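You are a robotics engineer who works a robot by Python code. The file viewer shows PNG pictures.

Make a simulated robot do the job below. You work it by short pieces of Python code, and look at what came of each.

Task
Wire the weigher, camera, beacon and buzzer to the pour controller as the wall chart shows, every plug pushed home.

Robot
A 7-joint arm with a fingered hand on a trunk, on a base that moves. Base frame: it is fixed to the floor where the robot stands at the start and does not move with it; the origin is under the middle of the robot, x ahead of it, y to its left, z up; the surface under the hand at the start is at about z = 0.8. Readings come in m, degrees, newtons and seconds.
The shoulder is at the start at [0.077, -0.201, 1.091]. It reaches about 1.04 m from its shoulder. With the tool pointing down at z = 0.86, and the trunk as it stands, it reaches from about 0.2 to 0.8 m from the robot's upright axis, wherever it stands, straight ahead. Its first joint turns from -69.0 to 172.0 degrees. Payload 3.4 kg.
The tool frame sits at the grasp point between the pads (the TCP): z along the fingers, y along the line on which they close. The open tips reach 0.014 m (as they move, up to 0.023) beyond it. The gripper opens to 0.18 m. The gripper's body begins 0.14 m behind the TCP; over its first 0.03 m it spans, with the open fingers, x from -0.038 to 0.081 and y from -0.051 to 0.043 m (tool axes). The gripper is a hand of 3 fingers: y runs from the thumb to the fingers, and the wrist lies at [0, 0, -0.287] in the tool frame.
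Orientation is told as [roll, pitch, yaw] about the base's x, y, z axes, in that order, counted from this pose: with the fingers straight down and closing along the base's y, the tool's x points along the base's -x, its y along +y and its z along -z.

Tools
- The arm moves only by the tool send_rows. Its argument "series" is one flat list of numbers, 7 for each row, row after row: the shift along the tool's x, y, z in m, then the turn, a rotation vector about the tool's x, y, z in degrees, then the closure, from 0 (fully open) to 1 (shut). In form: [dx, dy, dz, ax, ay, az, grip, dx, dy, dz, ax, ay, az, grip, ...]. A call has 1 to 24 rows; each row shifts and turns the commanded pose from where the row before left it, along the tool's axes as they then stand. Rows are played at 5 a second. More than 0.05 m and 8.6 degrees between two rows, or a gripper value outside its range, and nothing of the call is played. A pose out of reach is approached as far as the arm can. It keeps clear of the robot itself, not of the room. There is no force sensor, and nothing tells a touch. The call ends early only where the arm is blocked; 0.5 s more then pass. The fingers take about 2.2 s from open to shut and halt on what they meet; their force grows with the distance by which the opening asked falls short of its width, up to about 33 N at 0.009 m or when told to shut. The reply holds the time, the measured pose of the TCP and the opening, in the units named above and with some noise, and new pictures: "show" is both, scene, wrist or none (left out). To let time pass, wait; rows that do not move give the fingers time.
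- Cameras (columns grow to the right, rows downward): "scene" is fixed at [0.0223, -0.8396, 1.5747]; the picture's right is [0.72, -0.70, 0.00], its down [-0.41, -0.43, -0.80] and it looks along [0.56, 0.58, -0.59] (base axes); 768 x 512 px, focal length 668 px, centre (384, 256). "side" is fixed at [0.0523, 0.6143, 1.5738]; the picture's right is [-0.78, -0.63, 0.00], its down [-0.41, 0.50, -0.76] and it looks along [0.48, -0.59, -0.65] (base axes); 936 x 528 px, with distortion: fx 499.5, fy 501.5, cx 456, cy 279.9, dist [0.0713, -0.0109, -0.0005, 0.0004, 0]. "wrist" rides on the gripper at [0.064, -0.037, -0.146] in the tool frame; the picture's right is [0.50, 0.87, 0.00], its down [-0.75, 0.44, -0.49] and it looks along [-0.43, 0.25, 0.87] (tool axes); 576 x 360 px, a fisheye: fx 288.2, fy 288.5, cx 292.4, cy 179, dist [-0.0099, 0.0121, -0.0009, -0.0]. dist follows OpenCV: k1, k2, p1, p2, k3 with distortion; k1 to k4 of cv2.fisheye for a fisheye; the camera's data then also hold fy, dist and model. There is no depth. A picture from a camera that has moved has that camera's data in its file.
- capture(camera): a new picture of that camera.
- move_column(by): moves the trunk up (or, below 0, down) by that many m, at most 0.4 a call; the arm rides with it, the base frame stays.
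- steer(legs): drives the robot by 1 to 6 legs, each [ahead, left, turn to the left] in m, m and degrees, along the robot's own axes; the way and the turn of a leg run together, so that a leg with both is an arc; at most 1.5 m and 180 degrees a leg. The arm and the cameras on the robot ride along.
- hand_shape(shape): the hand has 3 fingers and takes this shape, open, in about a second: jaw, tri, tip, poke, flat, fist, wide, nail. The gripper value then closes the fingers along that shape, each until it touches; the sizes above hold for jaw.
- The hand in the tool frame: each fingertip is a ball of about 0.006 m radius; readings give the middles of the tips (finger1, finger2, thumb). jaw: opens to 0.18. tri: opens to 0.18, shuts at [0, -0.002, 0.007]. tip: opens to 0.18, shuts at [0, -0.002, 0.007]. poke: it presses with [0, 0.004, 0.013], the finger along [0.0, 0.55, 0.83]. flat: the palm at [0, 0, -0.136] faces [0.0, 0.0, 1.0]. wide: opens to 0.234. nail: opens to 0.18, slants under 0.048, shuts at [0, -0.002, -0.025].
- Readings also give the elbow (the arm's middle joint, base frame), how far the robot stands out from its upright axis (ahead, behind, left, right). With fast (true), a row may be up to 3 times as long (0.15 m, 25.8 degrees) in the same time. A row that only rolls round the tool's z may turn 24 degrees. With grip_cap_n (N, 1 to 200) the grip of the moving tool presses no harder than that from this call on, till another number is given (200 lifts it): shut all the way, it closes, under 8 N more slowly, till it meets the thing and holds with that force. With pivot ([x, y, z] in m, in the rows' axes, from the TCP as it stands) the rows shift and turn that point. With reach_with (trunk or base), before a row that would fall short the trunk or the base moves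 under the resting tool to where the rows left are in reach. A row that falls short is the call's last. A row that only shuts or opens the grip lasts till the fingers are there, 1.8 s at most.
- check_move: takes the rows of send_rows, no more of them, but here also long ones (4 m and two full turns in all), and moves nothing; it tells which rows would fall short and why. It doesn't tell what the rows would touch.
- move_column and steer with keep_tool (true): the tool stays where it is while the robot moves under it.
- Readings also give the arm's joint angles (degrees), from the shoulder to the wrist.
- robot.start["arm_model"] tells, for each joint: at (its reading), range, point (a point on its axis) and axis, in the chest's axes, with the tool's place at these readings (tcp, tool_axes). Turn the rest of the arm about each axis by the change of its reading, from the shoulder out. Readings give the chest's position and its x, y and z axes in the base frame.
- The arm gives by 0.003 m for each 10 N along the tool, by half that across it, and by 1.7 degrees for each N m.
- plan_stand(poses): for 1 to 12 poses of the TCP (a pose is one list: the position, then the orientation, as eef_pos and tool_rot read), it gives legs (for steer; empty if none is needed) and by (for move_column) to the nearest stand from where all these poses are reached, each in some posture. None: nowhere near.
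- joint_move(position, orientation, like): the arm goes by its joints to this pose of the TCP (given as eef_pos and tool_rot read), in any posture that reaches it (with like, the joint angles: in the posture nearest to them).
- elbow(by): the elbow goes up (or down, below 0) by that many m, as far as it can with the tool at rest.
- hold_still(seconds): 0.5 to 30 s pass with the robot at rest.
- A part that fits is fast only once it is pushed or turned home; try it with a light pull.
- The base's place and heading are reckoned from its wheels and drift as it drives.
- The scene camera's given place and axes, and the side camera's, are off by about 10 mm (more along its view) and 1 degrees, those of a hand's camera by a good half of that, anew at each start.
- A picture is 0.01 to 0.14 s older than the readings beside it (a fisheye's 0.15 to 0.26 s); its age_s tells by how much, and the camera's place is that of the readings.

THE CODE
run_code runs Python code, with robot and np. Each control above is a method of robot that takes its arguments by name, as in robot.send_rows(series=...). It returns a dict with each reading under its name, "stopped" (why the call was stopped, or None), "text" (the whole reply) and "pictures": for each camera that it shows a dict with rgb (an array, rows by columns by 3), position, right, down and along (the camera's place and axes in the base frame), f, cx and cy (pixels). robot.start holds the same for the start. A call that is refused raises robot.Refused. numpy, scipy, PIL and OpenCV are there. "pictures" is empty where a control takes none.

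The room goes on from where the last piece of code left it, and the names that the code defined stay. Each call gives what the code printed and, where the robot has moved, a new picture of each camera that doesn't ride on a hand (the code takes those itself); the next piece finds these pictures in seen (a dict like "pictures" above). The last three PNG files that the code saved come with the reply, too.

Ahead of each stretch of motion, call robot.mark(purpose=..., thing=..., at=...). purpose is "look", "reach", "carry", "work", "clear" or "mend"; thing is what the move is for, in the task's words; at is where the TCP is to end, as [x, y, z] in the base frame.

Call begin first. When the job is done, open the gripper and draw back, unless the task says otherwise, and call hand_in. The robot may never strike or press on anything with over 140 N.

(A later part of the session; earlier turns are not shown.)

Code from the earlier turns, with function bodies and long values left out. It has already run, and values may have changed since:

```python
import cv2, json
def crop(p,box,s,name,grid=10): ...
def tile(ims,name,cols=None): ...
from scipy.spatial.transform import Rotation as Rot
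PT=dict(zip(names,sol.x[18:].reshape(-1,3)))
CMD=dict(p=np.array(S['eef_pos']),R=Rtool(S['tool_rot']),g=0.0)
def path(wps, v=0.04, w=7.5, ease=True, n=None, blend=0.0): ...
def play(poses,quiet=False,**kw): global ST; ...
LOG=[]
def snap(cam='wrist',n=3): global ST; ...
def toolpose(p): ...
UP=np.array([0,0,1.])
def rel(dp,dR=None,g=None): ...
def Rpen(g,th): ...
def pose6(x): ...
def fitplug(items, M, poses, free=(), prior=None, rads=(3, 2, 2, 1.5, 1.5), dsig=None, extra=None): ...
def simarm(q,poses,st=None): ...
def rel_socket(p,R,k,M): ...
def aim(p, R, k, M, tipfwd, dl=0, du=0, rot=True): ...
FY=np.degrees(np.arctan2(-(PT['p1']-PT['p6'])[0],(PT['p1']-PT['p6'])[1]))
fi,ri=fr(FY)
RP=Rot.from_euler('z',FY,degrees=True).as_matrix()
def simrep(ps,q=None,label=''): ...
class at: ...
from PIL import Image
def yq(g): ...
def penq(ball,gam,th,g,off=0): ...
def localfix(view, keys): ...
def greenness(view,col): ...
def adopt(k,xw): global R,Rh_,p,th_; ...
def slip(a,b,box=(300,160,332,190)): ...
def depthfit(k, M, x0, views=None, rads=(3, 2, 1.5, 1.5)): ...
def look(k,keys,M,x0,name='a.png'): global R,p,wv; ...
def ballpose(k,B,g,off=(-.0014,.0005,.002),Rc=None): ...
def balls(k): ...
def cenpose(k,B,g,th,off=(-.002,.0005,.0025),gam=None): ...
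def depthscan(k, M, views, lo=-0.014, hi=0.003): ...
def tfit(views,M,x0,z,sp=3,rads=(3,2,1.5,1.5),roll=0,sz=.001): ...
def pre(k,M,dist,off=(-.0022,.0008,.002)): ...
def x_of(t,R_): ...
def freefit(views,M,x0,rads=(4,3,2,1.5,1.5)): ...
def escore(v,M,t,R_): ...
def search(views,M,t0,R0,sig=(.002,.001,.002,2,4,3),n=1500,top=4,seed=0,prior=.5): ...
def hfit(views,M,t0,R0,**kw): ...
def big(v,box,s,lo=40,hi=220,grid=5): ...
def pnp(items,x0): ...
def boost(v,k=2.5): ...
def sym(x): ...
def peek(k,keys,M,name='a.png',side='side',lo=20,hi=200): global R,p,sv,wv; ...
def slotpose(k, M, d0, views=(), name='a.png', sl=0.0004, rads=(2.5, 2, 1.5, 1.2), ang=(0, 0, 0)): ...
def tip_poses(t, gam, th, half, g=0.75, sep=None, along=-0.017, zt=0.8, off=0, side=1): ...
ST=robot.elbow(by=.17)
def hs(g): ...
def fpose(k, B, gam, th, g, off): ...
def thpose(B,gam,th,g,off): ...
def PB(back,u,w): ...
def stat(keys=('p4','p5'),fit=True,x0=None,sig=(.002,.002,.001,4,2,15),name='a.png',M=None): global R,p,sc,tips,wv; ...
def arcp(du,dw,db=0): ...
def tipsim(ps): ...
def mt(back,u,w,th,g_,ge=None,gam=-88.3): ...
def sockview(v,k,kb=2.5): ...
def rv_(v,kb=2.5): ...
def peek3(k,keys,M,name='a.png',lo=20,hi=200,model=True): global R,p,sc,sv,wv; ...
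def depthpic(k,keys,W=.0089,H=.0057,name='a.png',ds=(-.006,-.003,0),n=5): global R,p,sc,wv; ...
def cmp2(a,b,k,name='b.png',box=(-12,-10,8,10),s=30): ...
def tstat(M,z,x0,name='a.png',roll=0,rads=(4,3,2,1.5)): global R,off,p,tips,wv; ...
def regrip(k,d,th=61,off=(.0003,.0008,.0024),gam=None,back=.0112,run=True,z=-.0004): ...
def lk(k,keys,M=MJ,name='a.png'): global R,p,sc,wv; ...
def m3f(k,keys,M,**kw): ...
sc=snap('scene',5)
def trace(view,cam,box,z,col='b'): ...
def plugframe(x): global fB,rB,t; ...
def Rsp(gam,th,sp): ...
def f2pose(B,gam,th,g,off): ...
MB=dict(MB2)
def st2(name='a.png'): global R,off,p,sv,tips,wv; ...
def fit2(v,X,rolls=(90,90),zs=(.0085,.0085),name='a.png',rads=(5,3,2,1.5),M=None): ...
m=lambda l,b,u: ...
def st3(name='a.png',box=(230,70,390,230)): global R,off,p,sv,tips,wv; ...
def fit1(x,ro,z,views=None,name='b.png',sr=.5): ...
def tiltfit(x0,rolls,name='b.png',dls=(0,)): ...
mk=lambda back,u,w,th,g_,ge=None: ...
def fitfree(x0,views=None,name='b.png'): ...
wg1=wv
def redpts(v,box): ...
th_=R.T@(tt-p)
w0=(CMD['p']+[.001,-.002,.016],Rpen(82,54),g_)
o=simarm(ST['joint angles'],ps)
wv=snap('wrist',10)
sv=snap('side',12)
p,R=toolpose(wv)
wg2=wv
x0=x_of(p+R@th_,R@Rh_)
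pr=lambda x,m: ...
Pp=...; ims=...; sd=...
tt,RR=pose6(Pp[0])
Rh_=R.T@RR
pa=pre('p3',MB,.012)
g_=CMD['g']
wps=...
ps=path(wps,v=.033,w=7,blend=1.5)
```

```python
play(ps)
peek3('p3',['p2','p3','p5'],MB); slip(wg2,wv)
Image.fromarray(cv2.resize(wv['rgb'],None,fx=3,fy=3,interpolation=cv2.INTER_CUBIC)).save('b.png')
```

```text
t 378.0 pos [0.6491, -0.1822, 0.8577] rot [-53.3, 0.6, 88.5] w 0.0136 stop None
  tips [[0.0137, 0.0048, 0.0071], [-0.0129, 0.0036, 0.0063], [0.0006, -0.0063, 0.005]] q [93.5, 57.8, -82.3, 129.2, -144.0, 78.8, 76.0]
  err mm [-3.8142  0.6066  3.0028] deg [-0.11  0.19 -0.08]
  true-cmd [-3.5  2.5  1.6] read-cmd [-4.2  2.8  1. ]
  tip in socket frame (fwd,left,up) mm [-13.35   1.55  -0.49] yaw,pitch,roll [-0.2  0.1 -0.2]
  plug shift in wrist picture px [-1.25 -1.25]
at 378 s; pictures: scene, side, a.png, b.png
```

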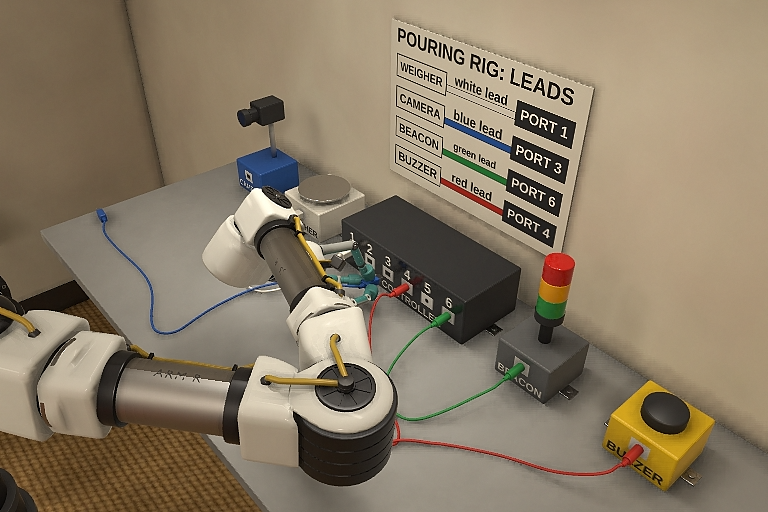

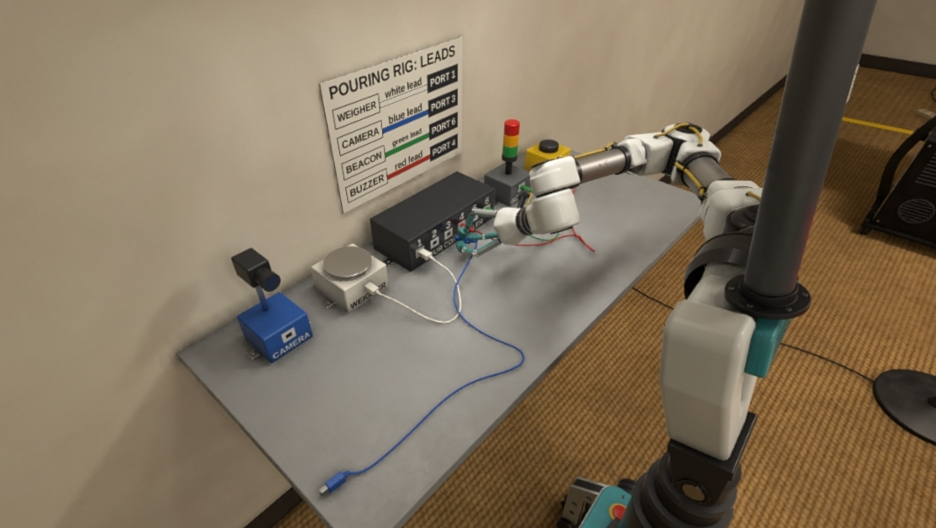

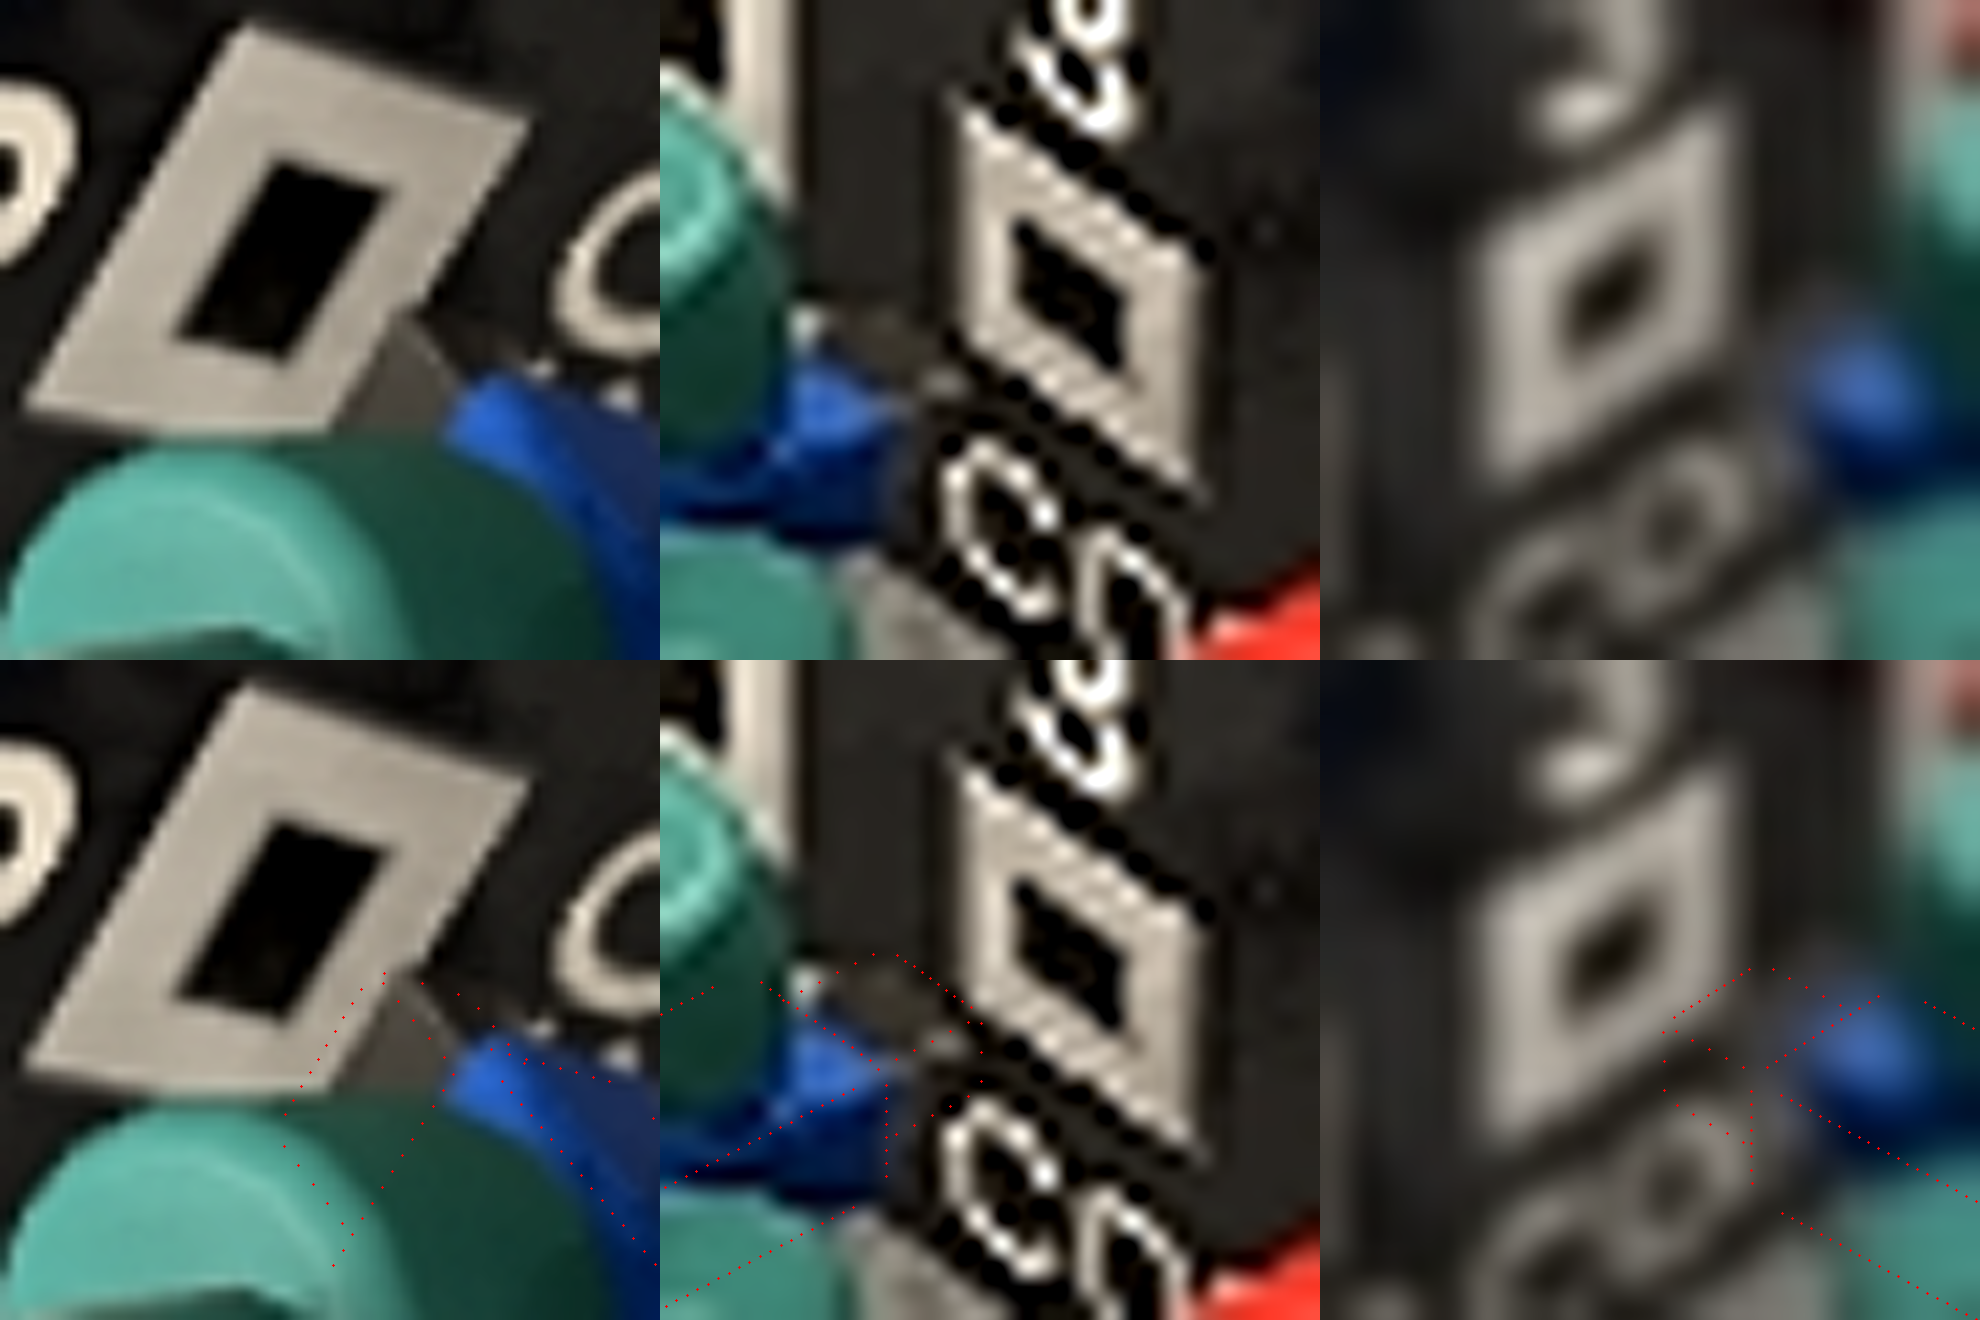

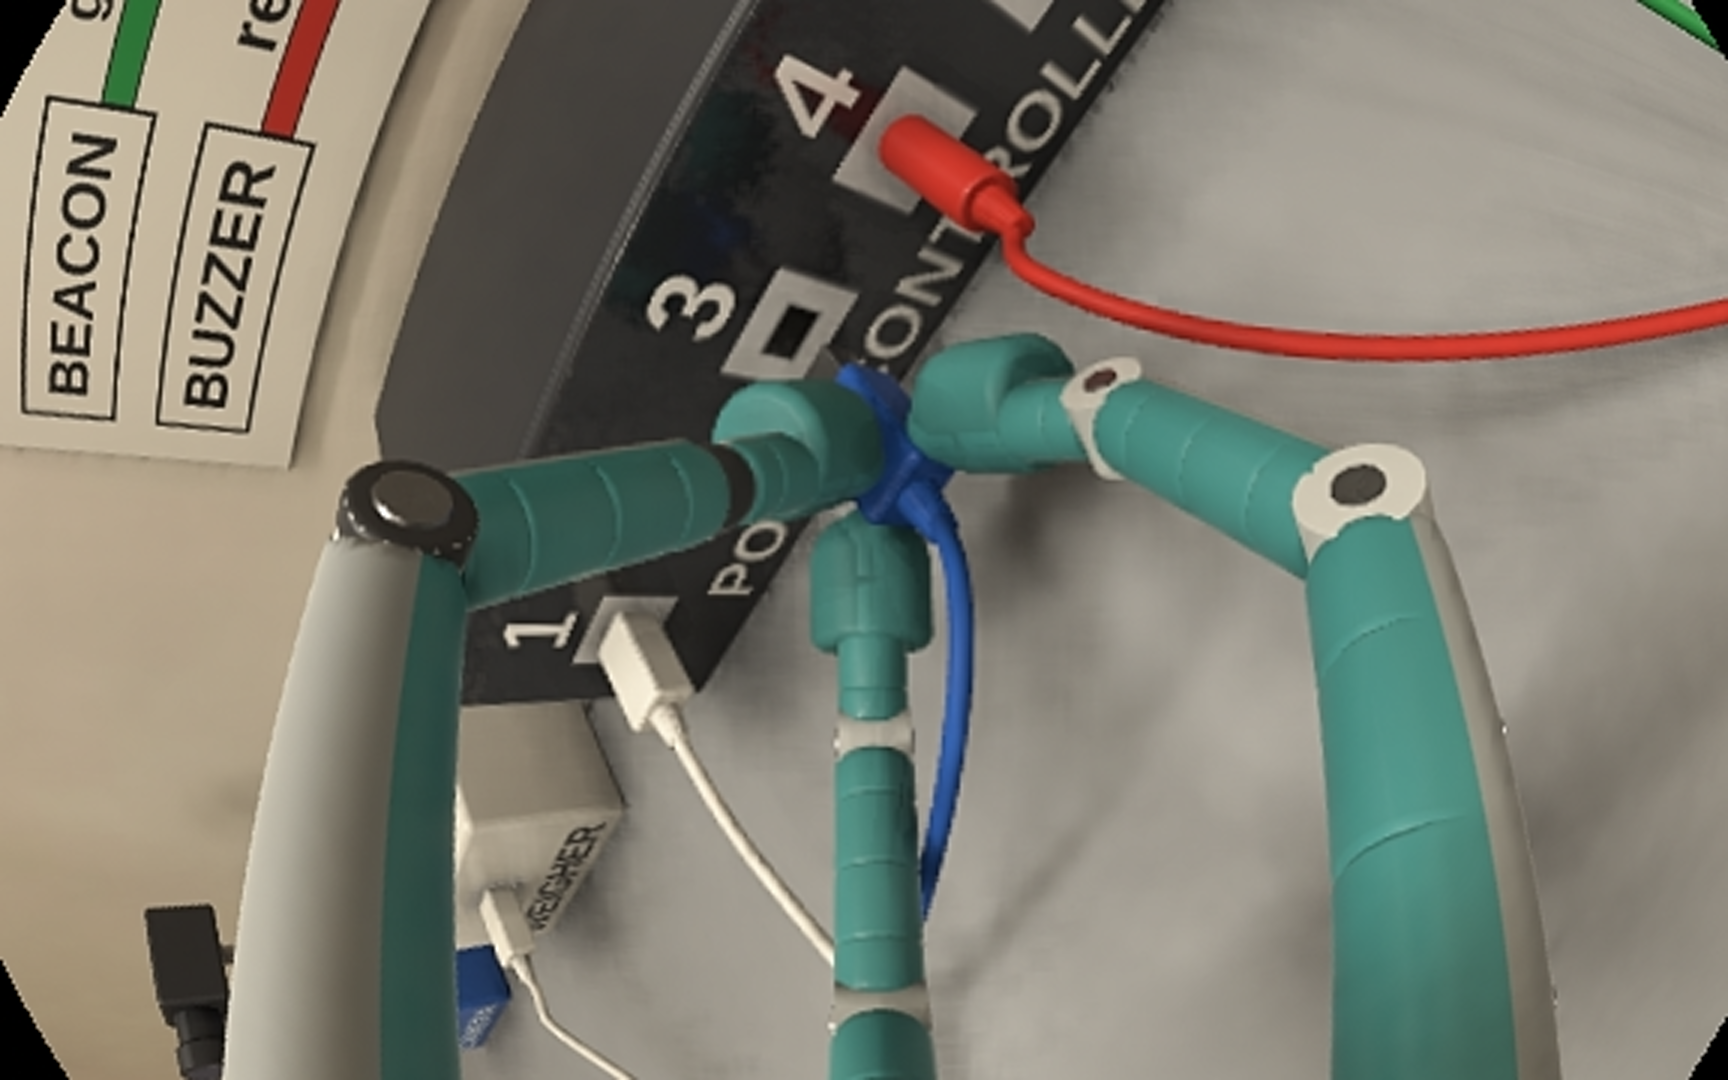

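```python
def fit3(k,keys,M,sig=(.002,.0015,.0015,3,3,3),name='a.png',cams=('scene','side'),n=2000):
    V=[sockview(wv,k)]
    for v in (sc,sv):
        if v['cam'] in cams: localfix(v,[k]); V.append(sockview(v,k,1.5))
    t0=RP.T@(p+R@th_-PT[k]); R0_=RP.T@R@Rh_
    c=search(V,M,t0,R0_,sig=sig,n=n)
    for a in c: print((x_of(*a)*[1e3,1e3,1e3,1,1,1]).round(1))
    x1,im1=freefit(V,M,x_of(*c[0]),rads=(1.5,1.2,1.0)); tile(im1,name); tt,RR=pose6(x1)
    print('tip',((tt+RR[:,0]*M['l'])*1e3).round(2),'ypr',x1[3:].round(1)); tp=(np.array(ST['fingertips'])@R.T+p-PT[k])@RP; print('balls',((tp-tt)@RR*1e3).round(1).tolist()); return x1
x3=fit3('p3',['p3'],MB)
tile([crop(v,(255,105,355,205),9,None,10) for v in (wg2,wv)],'b.png')
```

```text
scene p3 [0.19 0.09] 92
   side p3 [0.08 0.08] 89
  scores [5105, 5010, 4960, 4897, 4892, 4846, 4762, 4762]
[-26.8  -1.2   0.2   1.2   6.4  -0.9]
[-25.2   0.2  -1.2   0.2   5.4   1.8]
[-23.2  -0.7   0.2  -1.7   2.9   0.6]
[-27.6  -0.3   0.5   0.4   3.4  -1. ]
  plug [-0.028  -0.0004  0.001   1.5215  6.0151  1.9805] sd [0.26 0.16 0.26] [0.4 0.4 1.1]
tip [-15.61  -0.09  -0.26] ypr [1.5 6.  2. ]
balls [[-24.7, -12.0, -2.3], [-25.1, 14.6, -2.1], [-21.0, 1.6, 7.7]]
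at 378 s; pictures: a.png, b.png
```

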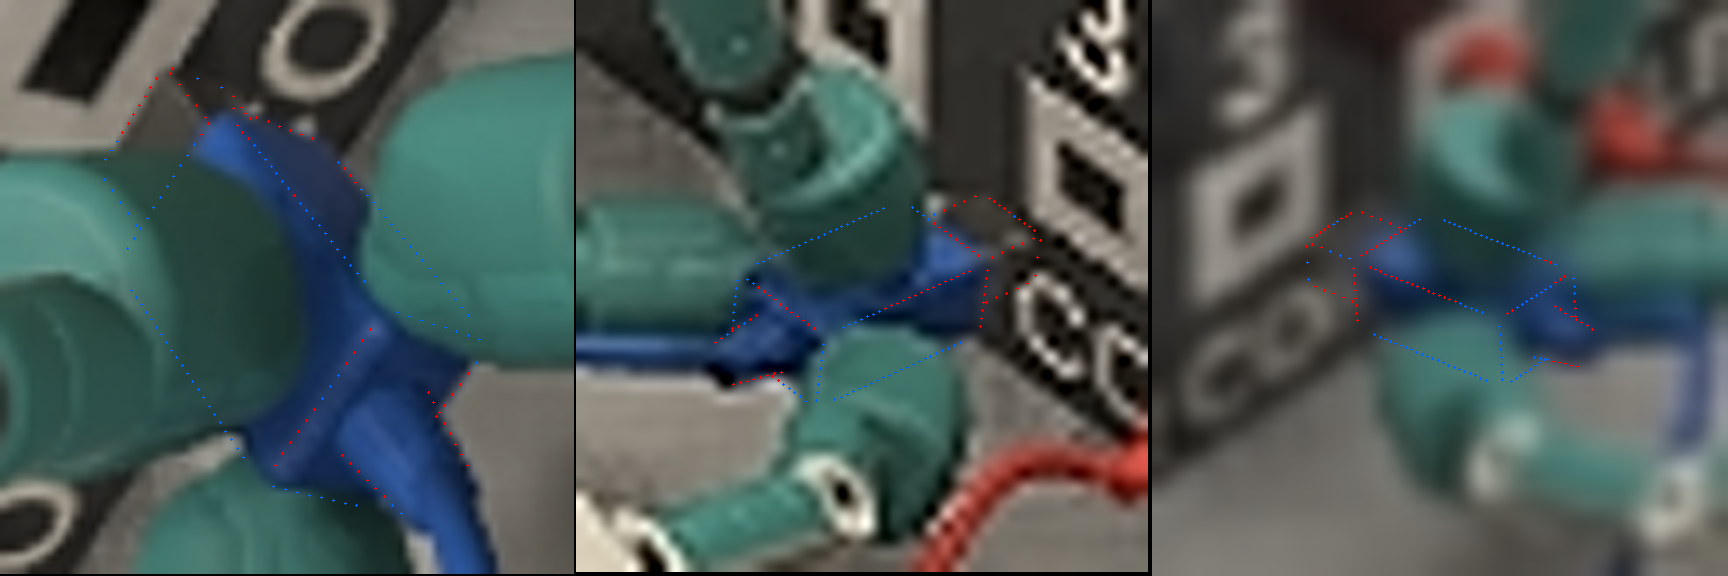

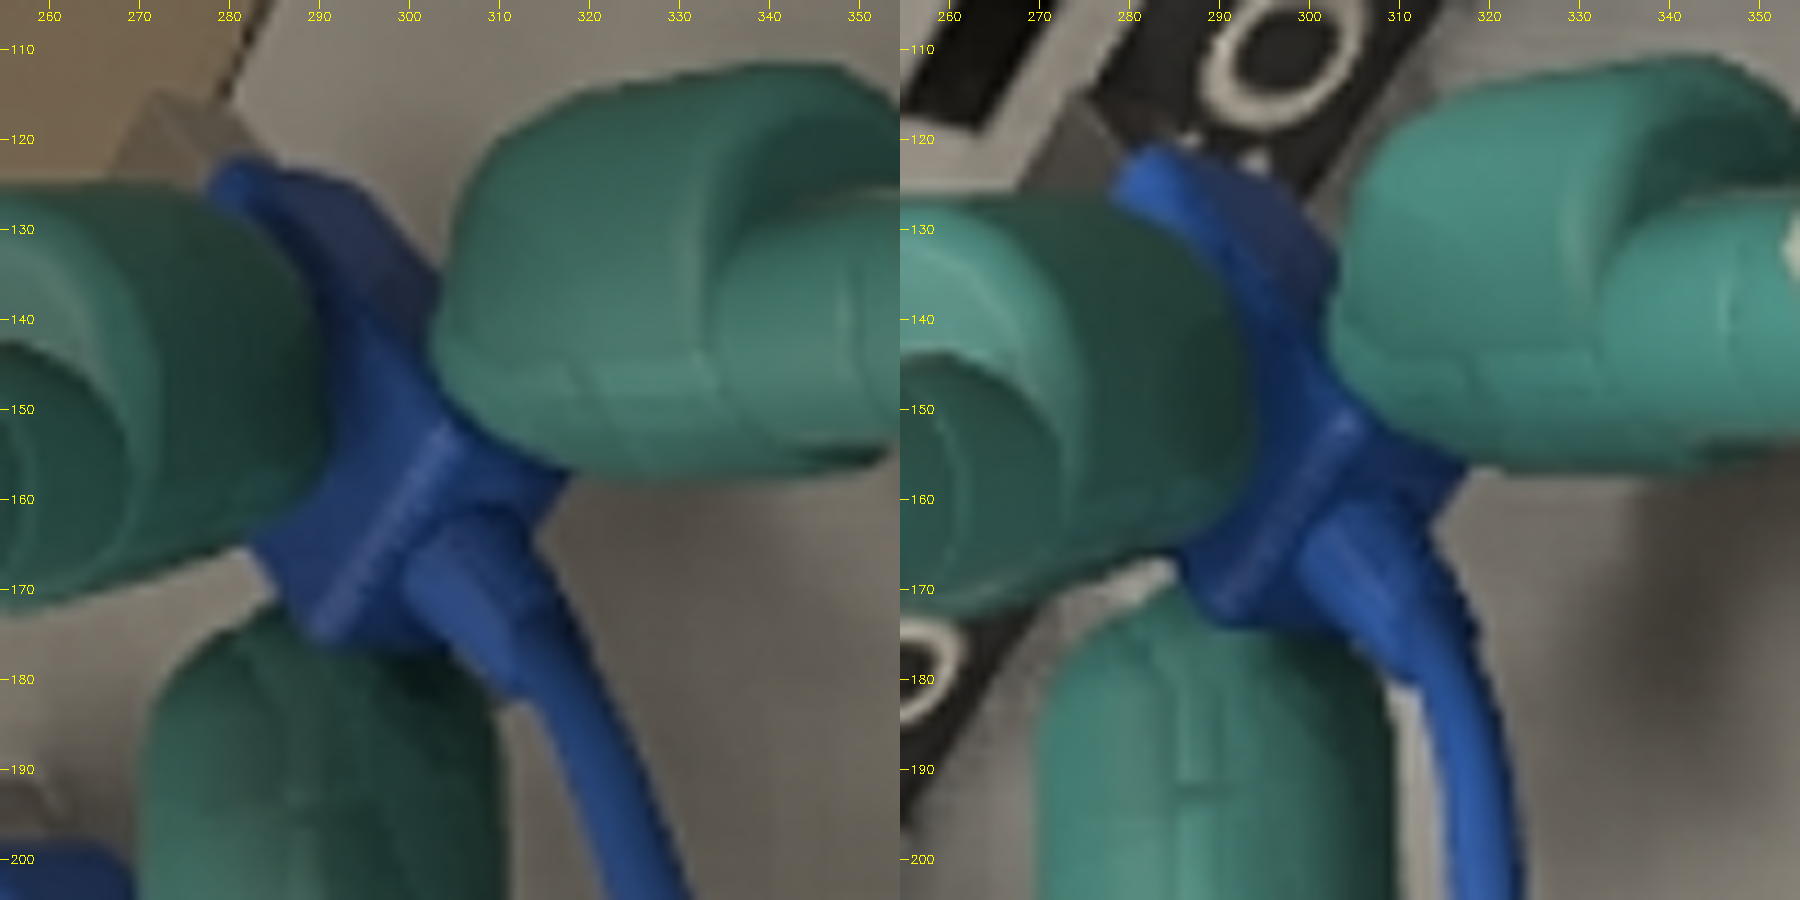

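```python
adopt('p3',np.array([-.0275,-.0004,.0006,.8,4.5,0])); rel_socket(p,R,'p3',MB)
pa=aim(p,R,'p3',MB,-.003); print(((pa[0]-CMD['p'])@RP*1e3).round(1),Rot.from_matrix(Rpen(FY,54).T@pa[1]).as_rotvec(degrees=True))
ps=path([pa],n=5); simrep(ps); prev=wv
robot.mark(purpose='carry',thing='blue plug to port 3',at=[float(x) for x in pa[0]])
play(ps); peek3('p3',['p3','p5'],MB); slip(prev,wv); x3=fit3('p3',['p3'],MB,name='b.png')
```

```text
tip in socket frame (fwd,left,up) mm [-15.04  -0.23  -0.38] yaw,pitch,roll [0.8 4.5 0. ]
[11.5  0.8 -2.9] [ 3.9973 -0.9267 -1.3559]
 5 rows end [  91.   58.  -84.  129. -152.   77.   79.] elb [ 0.31 -0.51  1.05] low 1.05 marg [77. 81. 63. 15. 12. 38. 93.] err 0.0 dq 2.0
t 380.6 pos [0.6618, -0.1809, 0.8524] rot [-57.6, 0.8, 87.8] w 0.0142 stop None
  tips [[0.0126, 0.0076, 0.0081], [-0.0147, 0.0081, 0.0089], [-0.0006, -0.0132, 0.0074]] q [91.4, 57.2, -83.0, 129.6, -151.1, 78.6, 78.5]
  err mm [-2.5977  1.8687  0.5578] deg [-0.18  0.4   0.06]
  true-cmd [-2.3  1.   1.5] read-cmd [-2.5  0.3  0.9]
  tip in socket frame (fwd,left,up) mm [-1.78 -1.32 -0.37] yaw,pitch,roll [ 0.3  0.4 -0. ]
  plug shift in wrist picture px [3.75 2.  ]
   scene p3 [0.22 0.09] 77
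   side p3 [-0.32  0.35] 69
  scores [5558, 5489, 5455, 5417, 5392, 5343, 5340, 5299]
[-15.4  -1.1  -4.    2.1   4.7  -0.4]
[-17.4  -1.9  -2.8   0.3   2.    1.3]
[-14.8  -0.9  -3.9  -1.6  -1.2  -1.6]
[-17.5  -3.4  -2.8  -1.8   2.6  -3.8]
  plug [-0.0156 -0.0011 -0.0041  1.2109  3.9151  1.0538] sd [0.29 0.2  0.3 ] [0.4 0.5 1.2]
tip [-3.13 -0.81 -4.92] ypr [1.2 3.9 1.1]
balls [[-24.7, -11.2, -2.1], [-24.4, 16.1, -3.8], [-15.4, 2.7, 16.1]]
at 381 s; pictures: scene, side, a.png, b.png
```

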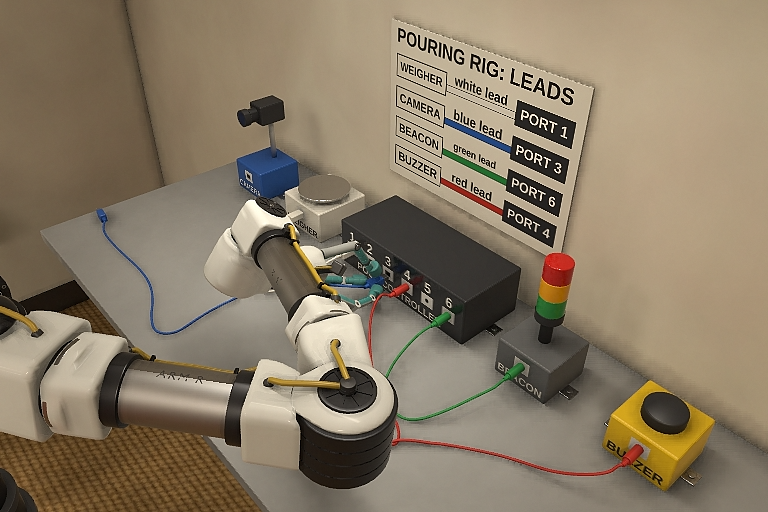

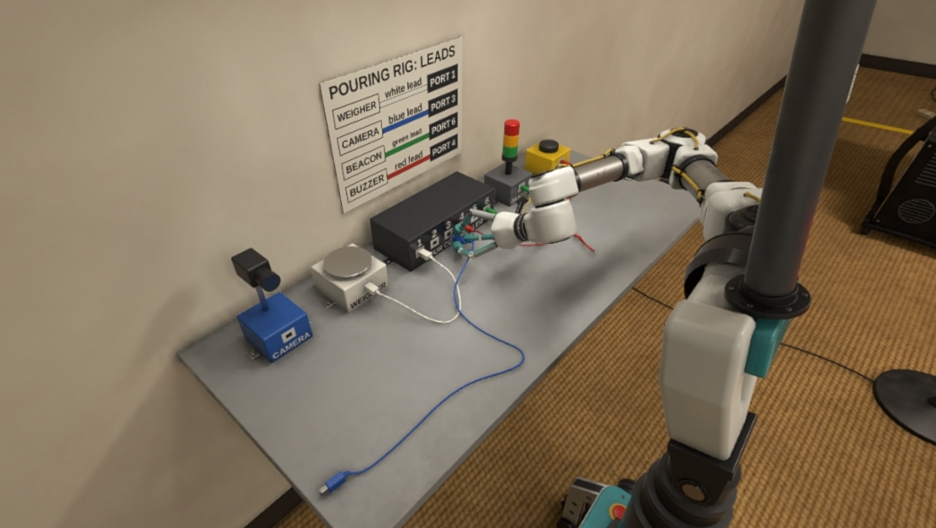

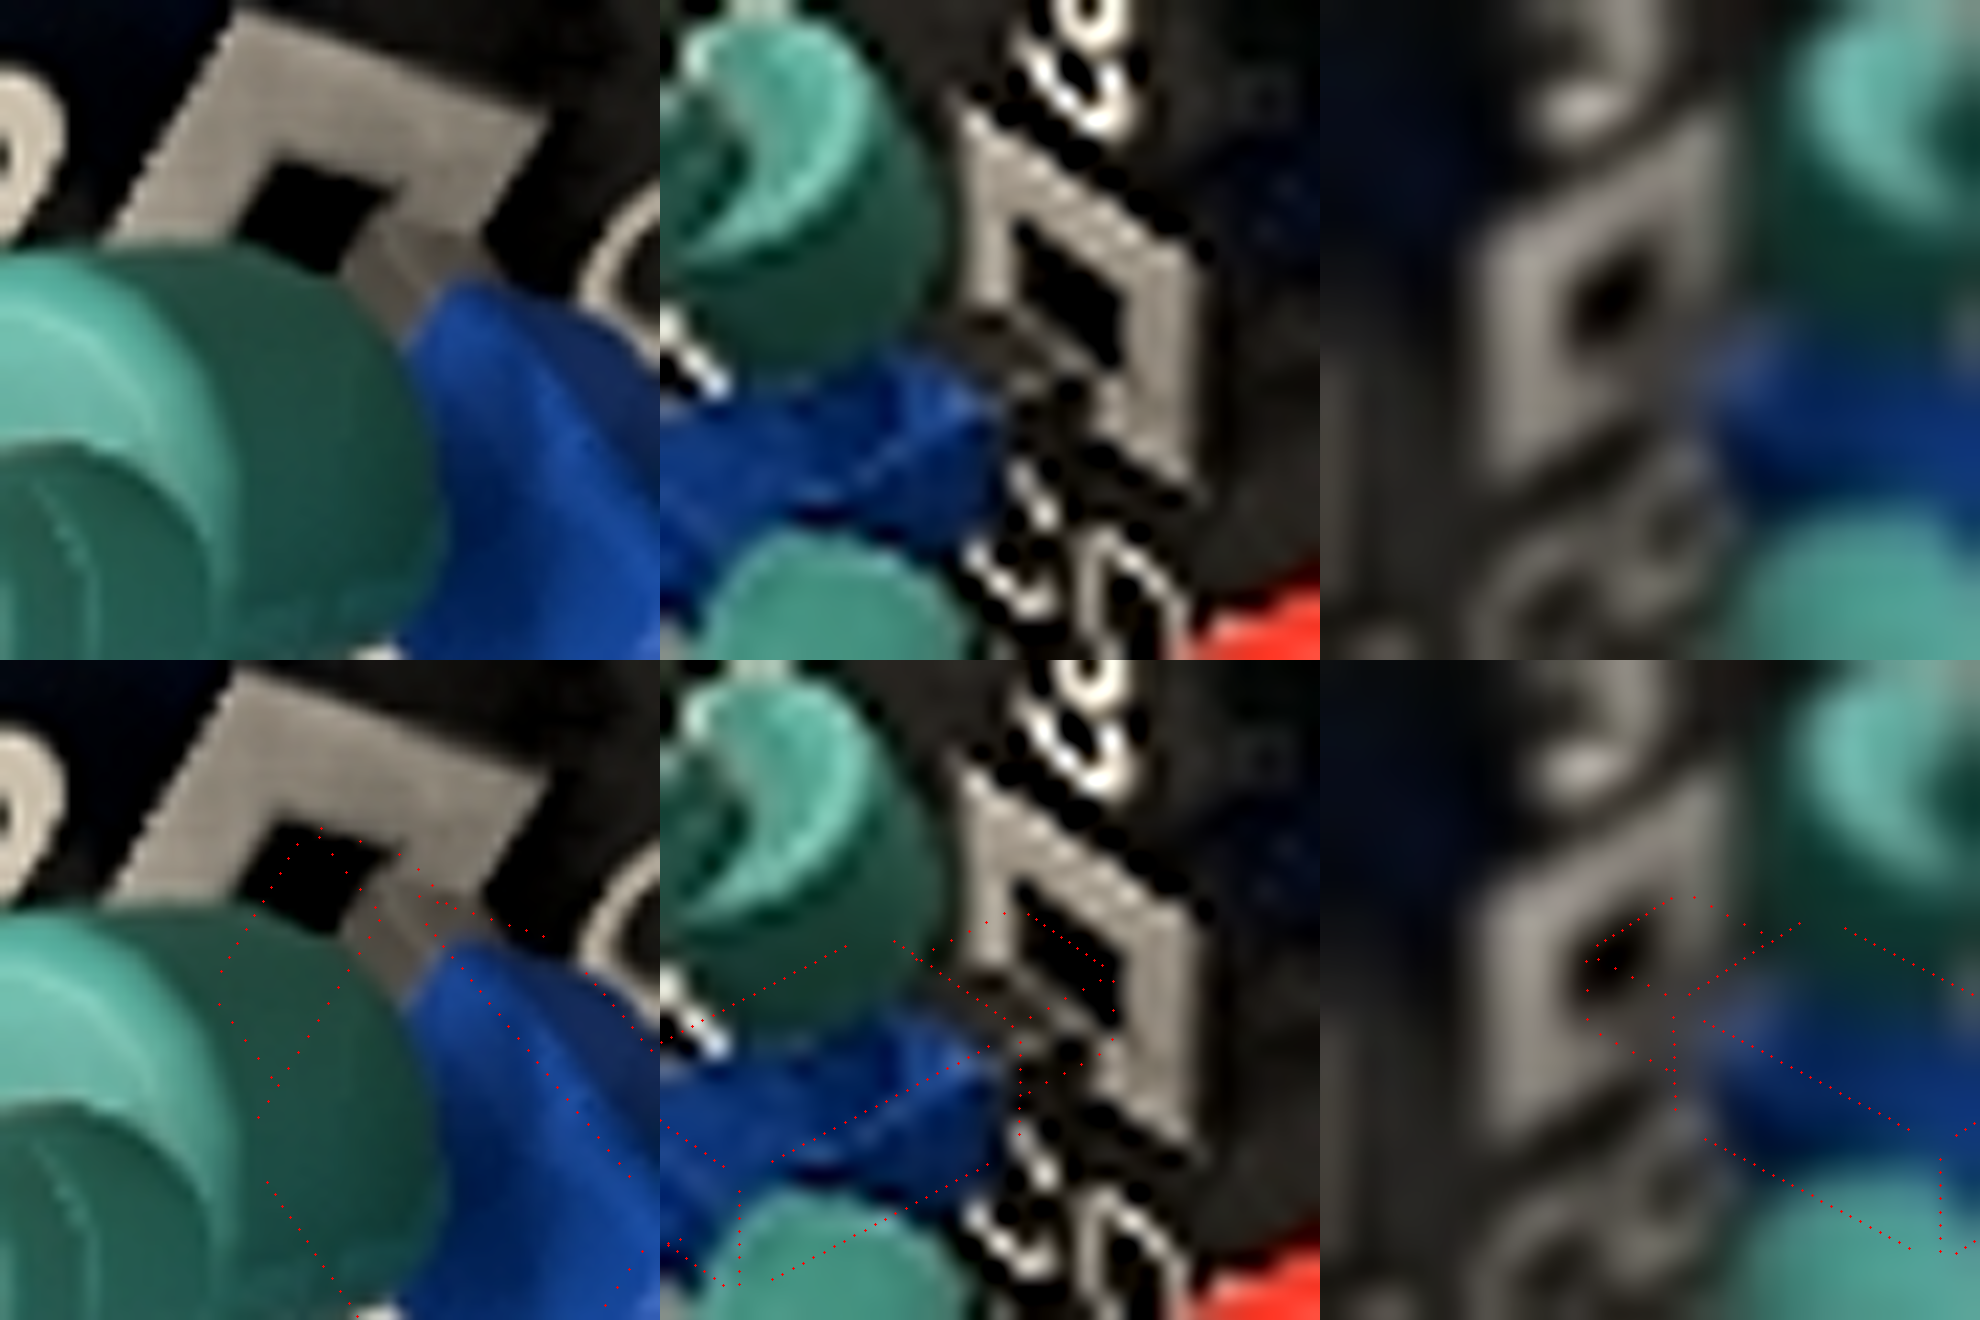

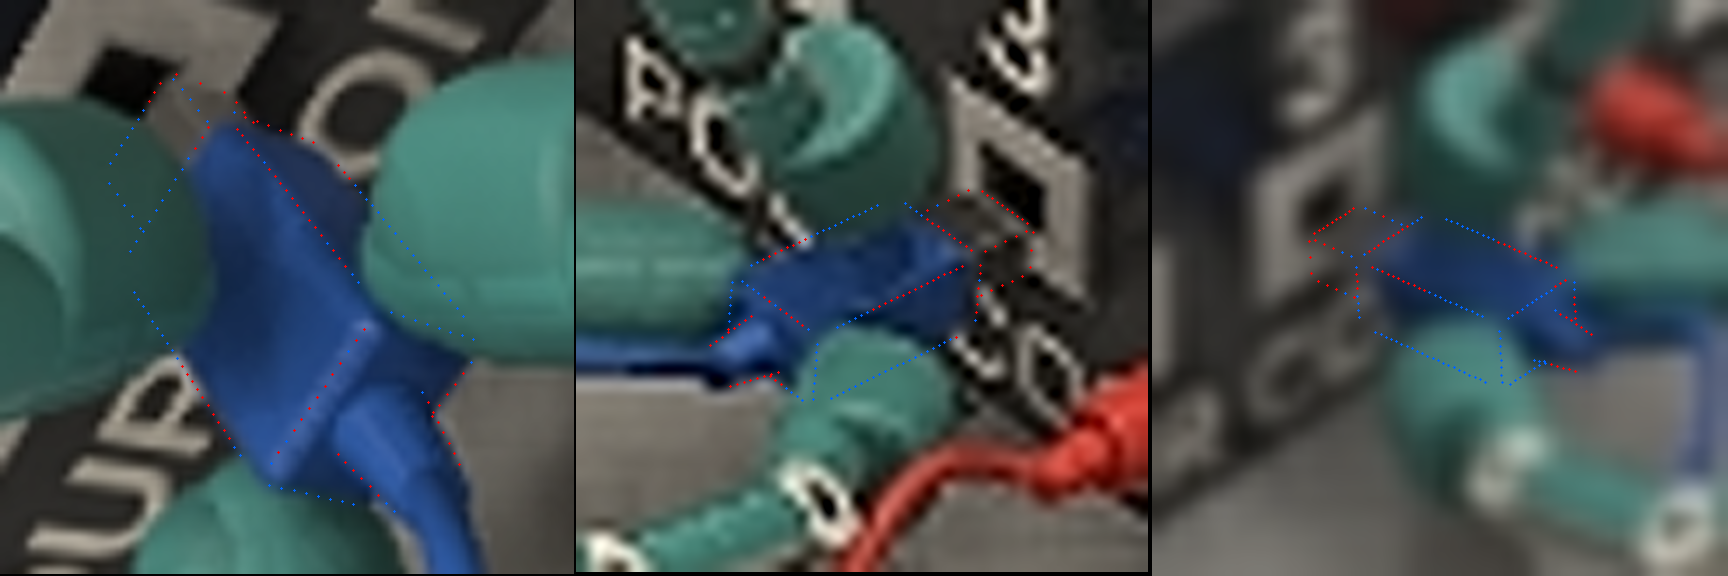

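```python
adopt('p3',np.array([-.0156,-.0012,-.0040,1.0,3.7,0.5])); rel_socket(p,R,'p3',MB)
prev=wv
ps=path([rel(UP*.0049-ri*.0011+fi*.0006)],n=3)
play(ps); peek3('p3',['p3','p5'],MB); slip(prev,wv); x3=fit3('p3',['p3'],MB,name='b.png',sig=(.0012,.001,.001,2,2,2))
```

```text
tip in socket frame (fwd,left,up) mm [-3.13 -0.98 -4.81] yaw,pitch,roll [1.  3.7 0.5]
t 381.8 pos [0.6612, -0.1802, 0.8594] rot [-57.6, 0.8, 87.8] w 0.0132 stop None
  tips [[0.0126, 0.0076, 0.0081], [-0.0129, 0.0062, 0.0084], [-0.0006, -0.0132, 0.0074]] q [91.9, 57.1, -82.5, 129.6, -150.2, 78.9, 78.0]
  err mm [-3.8691  1.5108  2.6578] deg [-0.18  0.4   0.06]
  true-cmd [-2.7  0.8  3.2] read-cmd [-3.2  0.   3.5]
  tip in socket frame (fwd,left,up) mm [-2.9  -0.1   1.87] yaw,pitch,roll [1.  3.6 0.5]
  plug shift in wrist picture px [-1.25 -0.25]
   scene p3 [0.23 0.08] 74
   side p3 [-0.25  0.31] 70
  scores [6068, 6056, 6028, 6011, 6000, 5924, 5924, 5908]
[-14.   -1.3   2.9  -2.7  -0.2  -1.5]
[-14.   -0.5   3.1   0.8   4.3   3.8]
[-13.9  -0.6   2.9   0.2   4.    2.4]
[-13.9  -1.2   2.8  -0.6   4.3   0.8]
  plug [-0.0148 -0.0009  0.0034 -2.6667  0.0242 -0.2098] sd [0.27 0.17 0.24] [0.3 0.4 1.1]
tip [-2.32 -1.53  3.41] ypr [-2.7  0.  -0.2]
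balls [[-24.6, -12.1, -1.5], [-25.5, 13.4, -0.7], [-15.0, 2.1, 16.3]]
at 382 s; pictures: scene, side, a.png, b.png
```

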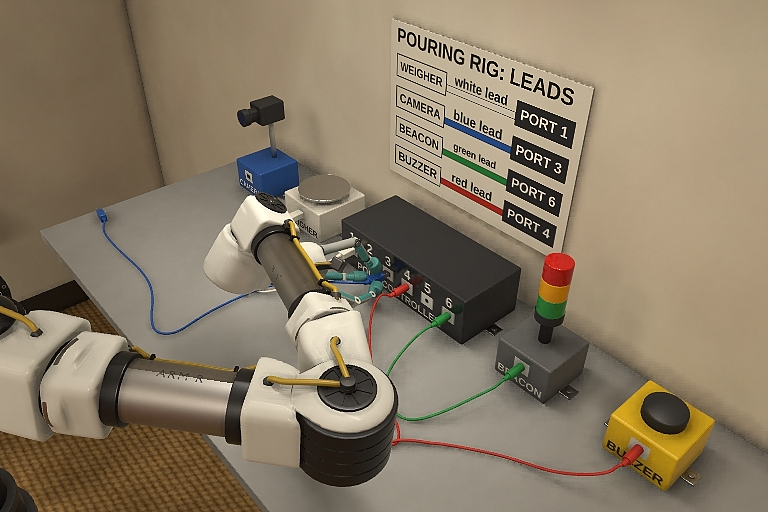

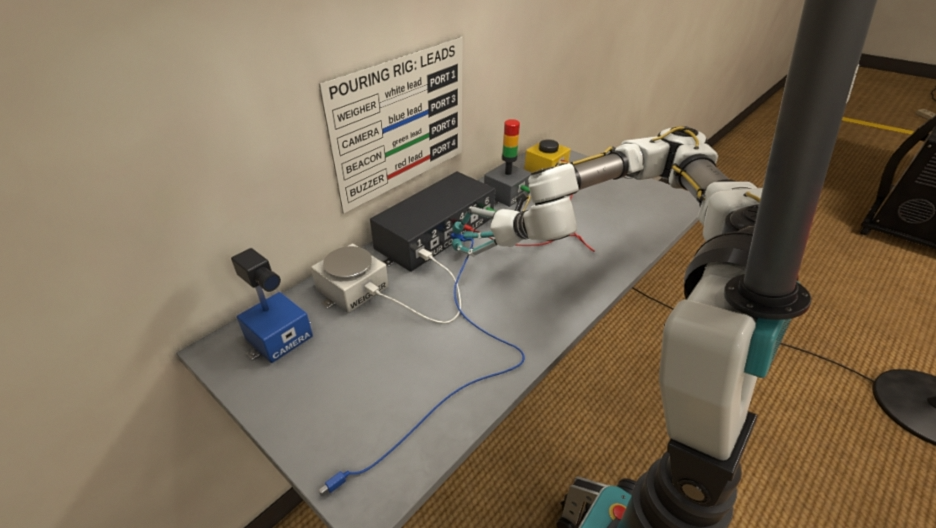

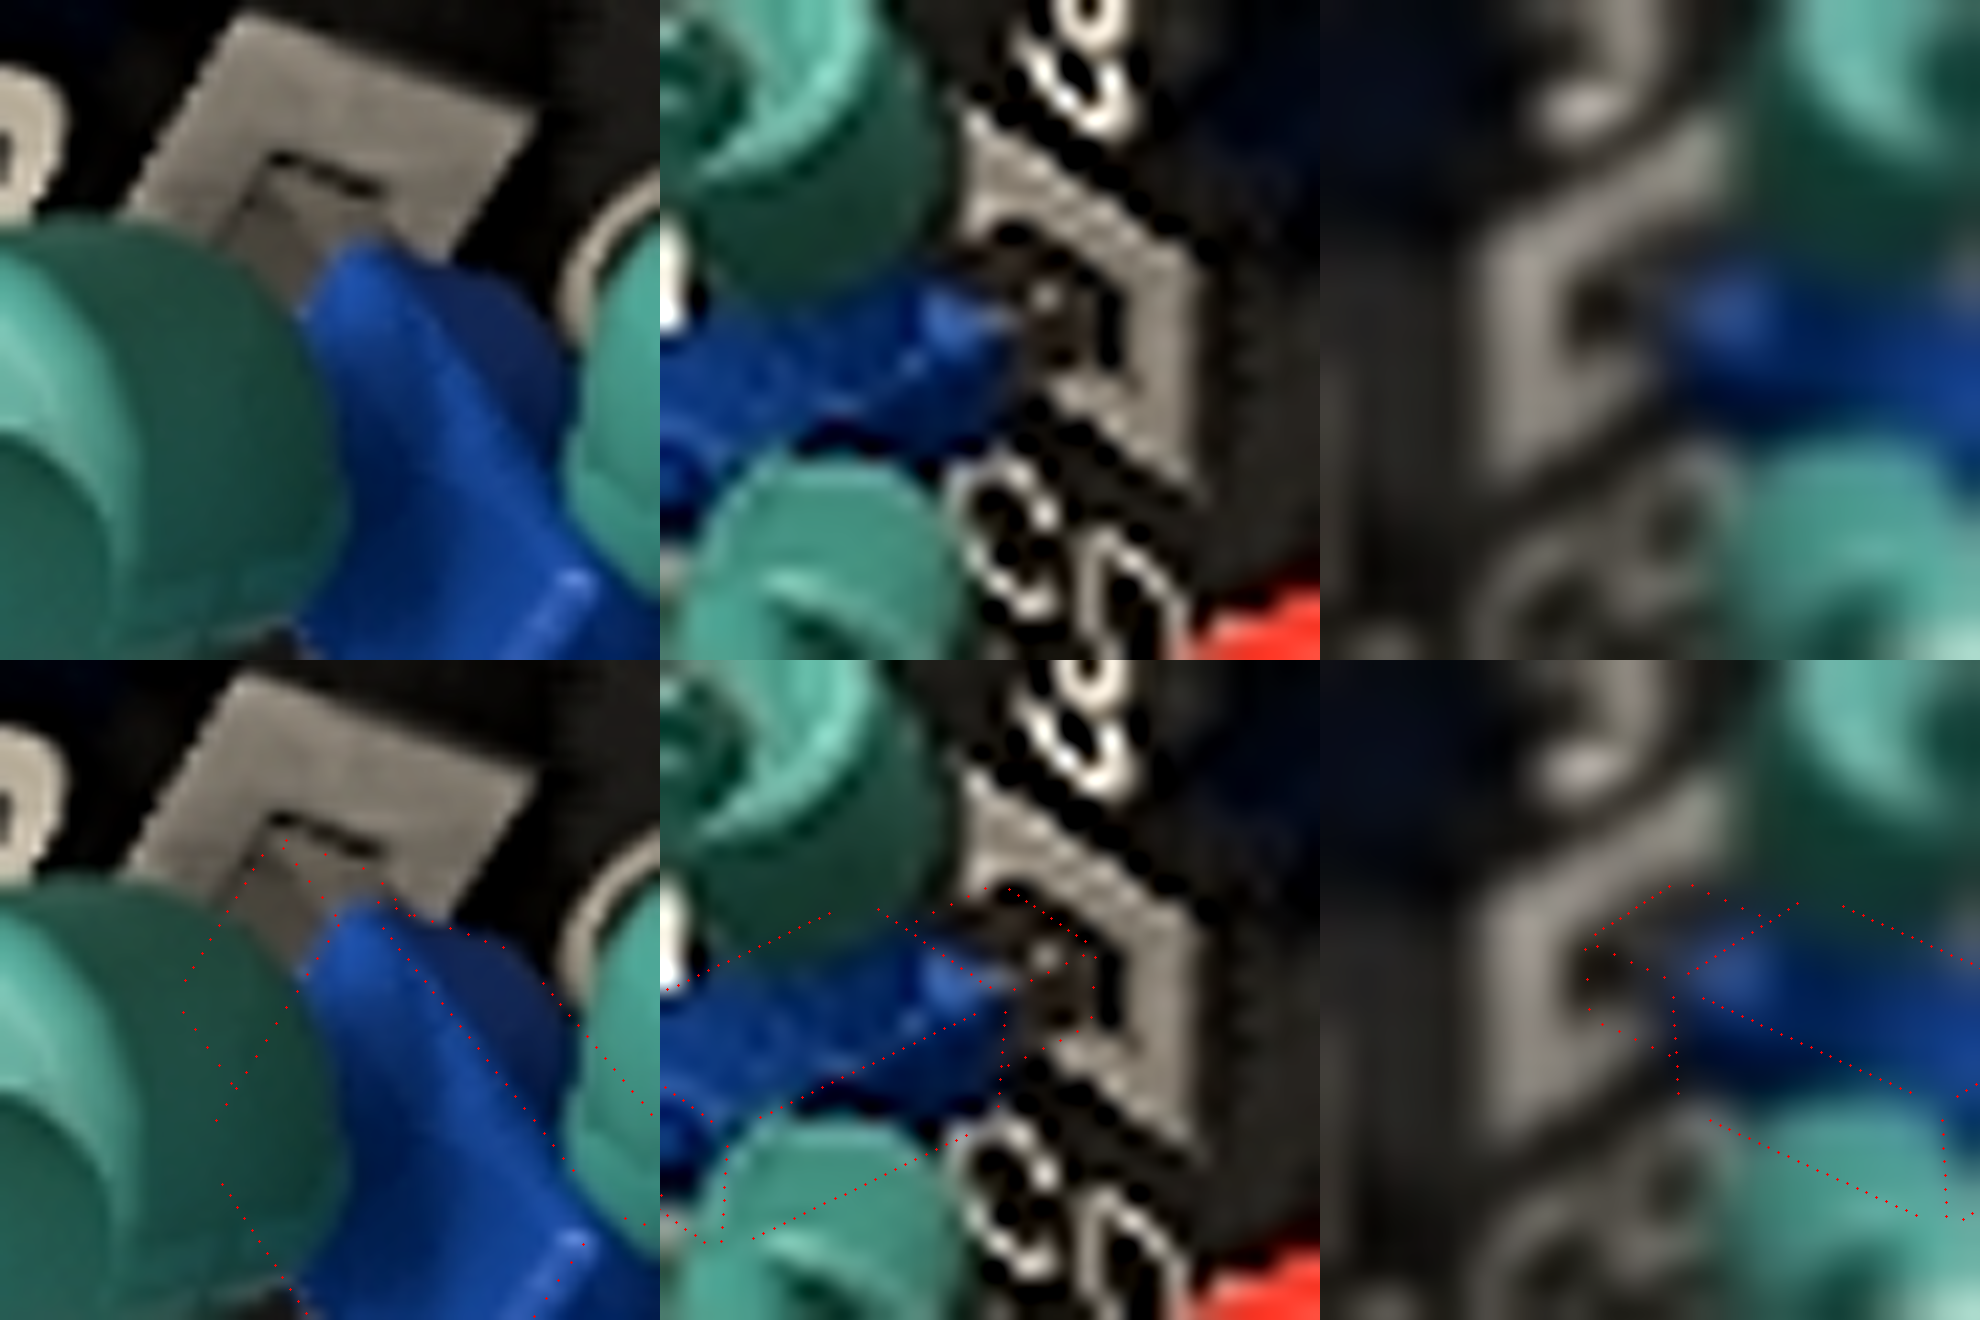

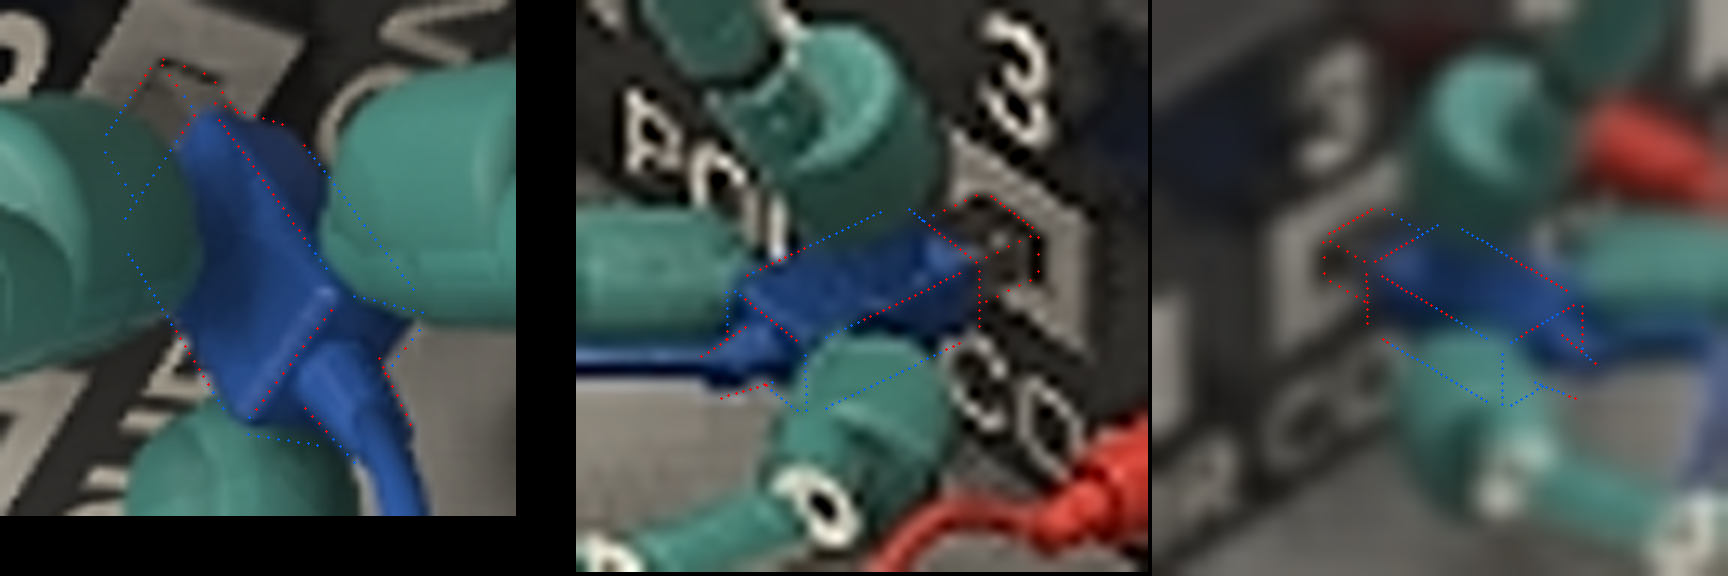

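```python
adopt('p3',np.array([-.0148,-.0005,.0029,.6,3.8,1])); rel_socket(p,R,'p3',MB)
prev=wv
play([rel(-UP*.0007),rel(-UP*.0014+fi*.0002)]); peek3('p3',['p3','p5'],MB); slip(prev,wv)
```

```text
tip in socket frame (fwd,left,up) mm [-2.33 -0.37  2.07] yaw,pitch,roll [0.6 3.8 1. ]
t 383.0 pos [0.6619, -0.1801, 0.8583] rot [-57.6, 0.8, 87.8] w 0.0127 stop None
  tips [[0.0128, 0.006, 0.0082], [-0.0129, 0.0062, 0.0084], [-0.0006, -0.0132, 0.0074]] q [92.7, 57.1, -83.7, 129.6, -150.4, 78.6, 78.6]
  err mm [-3.3687  1.624   2.9578] deg [-0.18  0.4   0.06]
  true-cmd [-2.6  0.6  2.5] read-cmd [-3.1  0.7  2.2]
  tip in socket frame (fwd,left,up) mm [-2.08 -0.59 -0.01] yaw,pitch,roll [0.6 3.8 1.1]
  plug shift in wrist picture px [ 0. -1.]
at 383 s; pictures: scene, side, a.png
```

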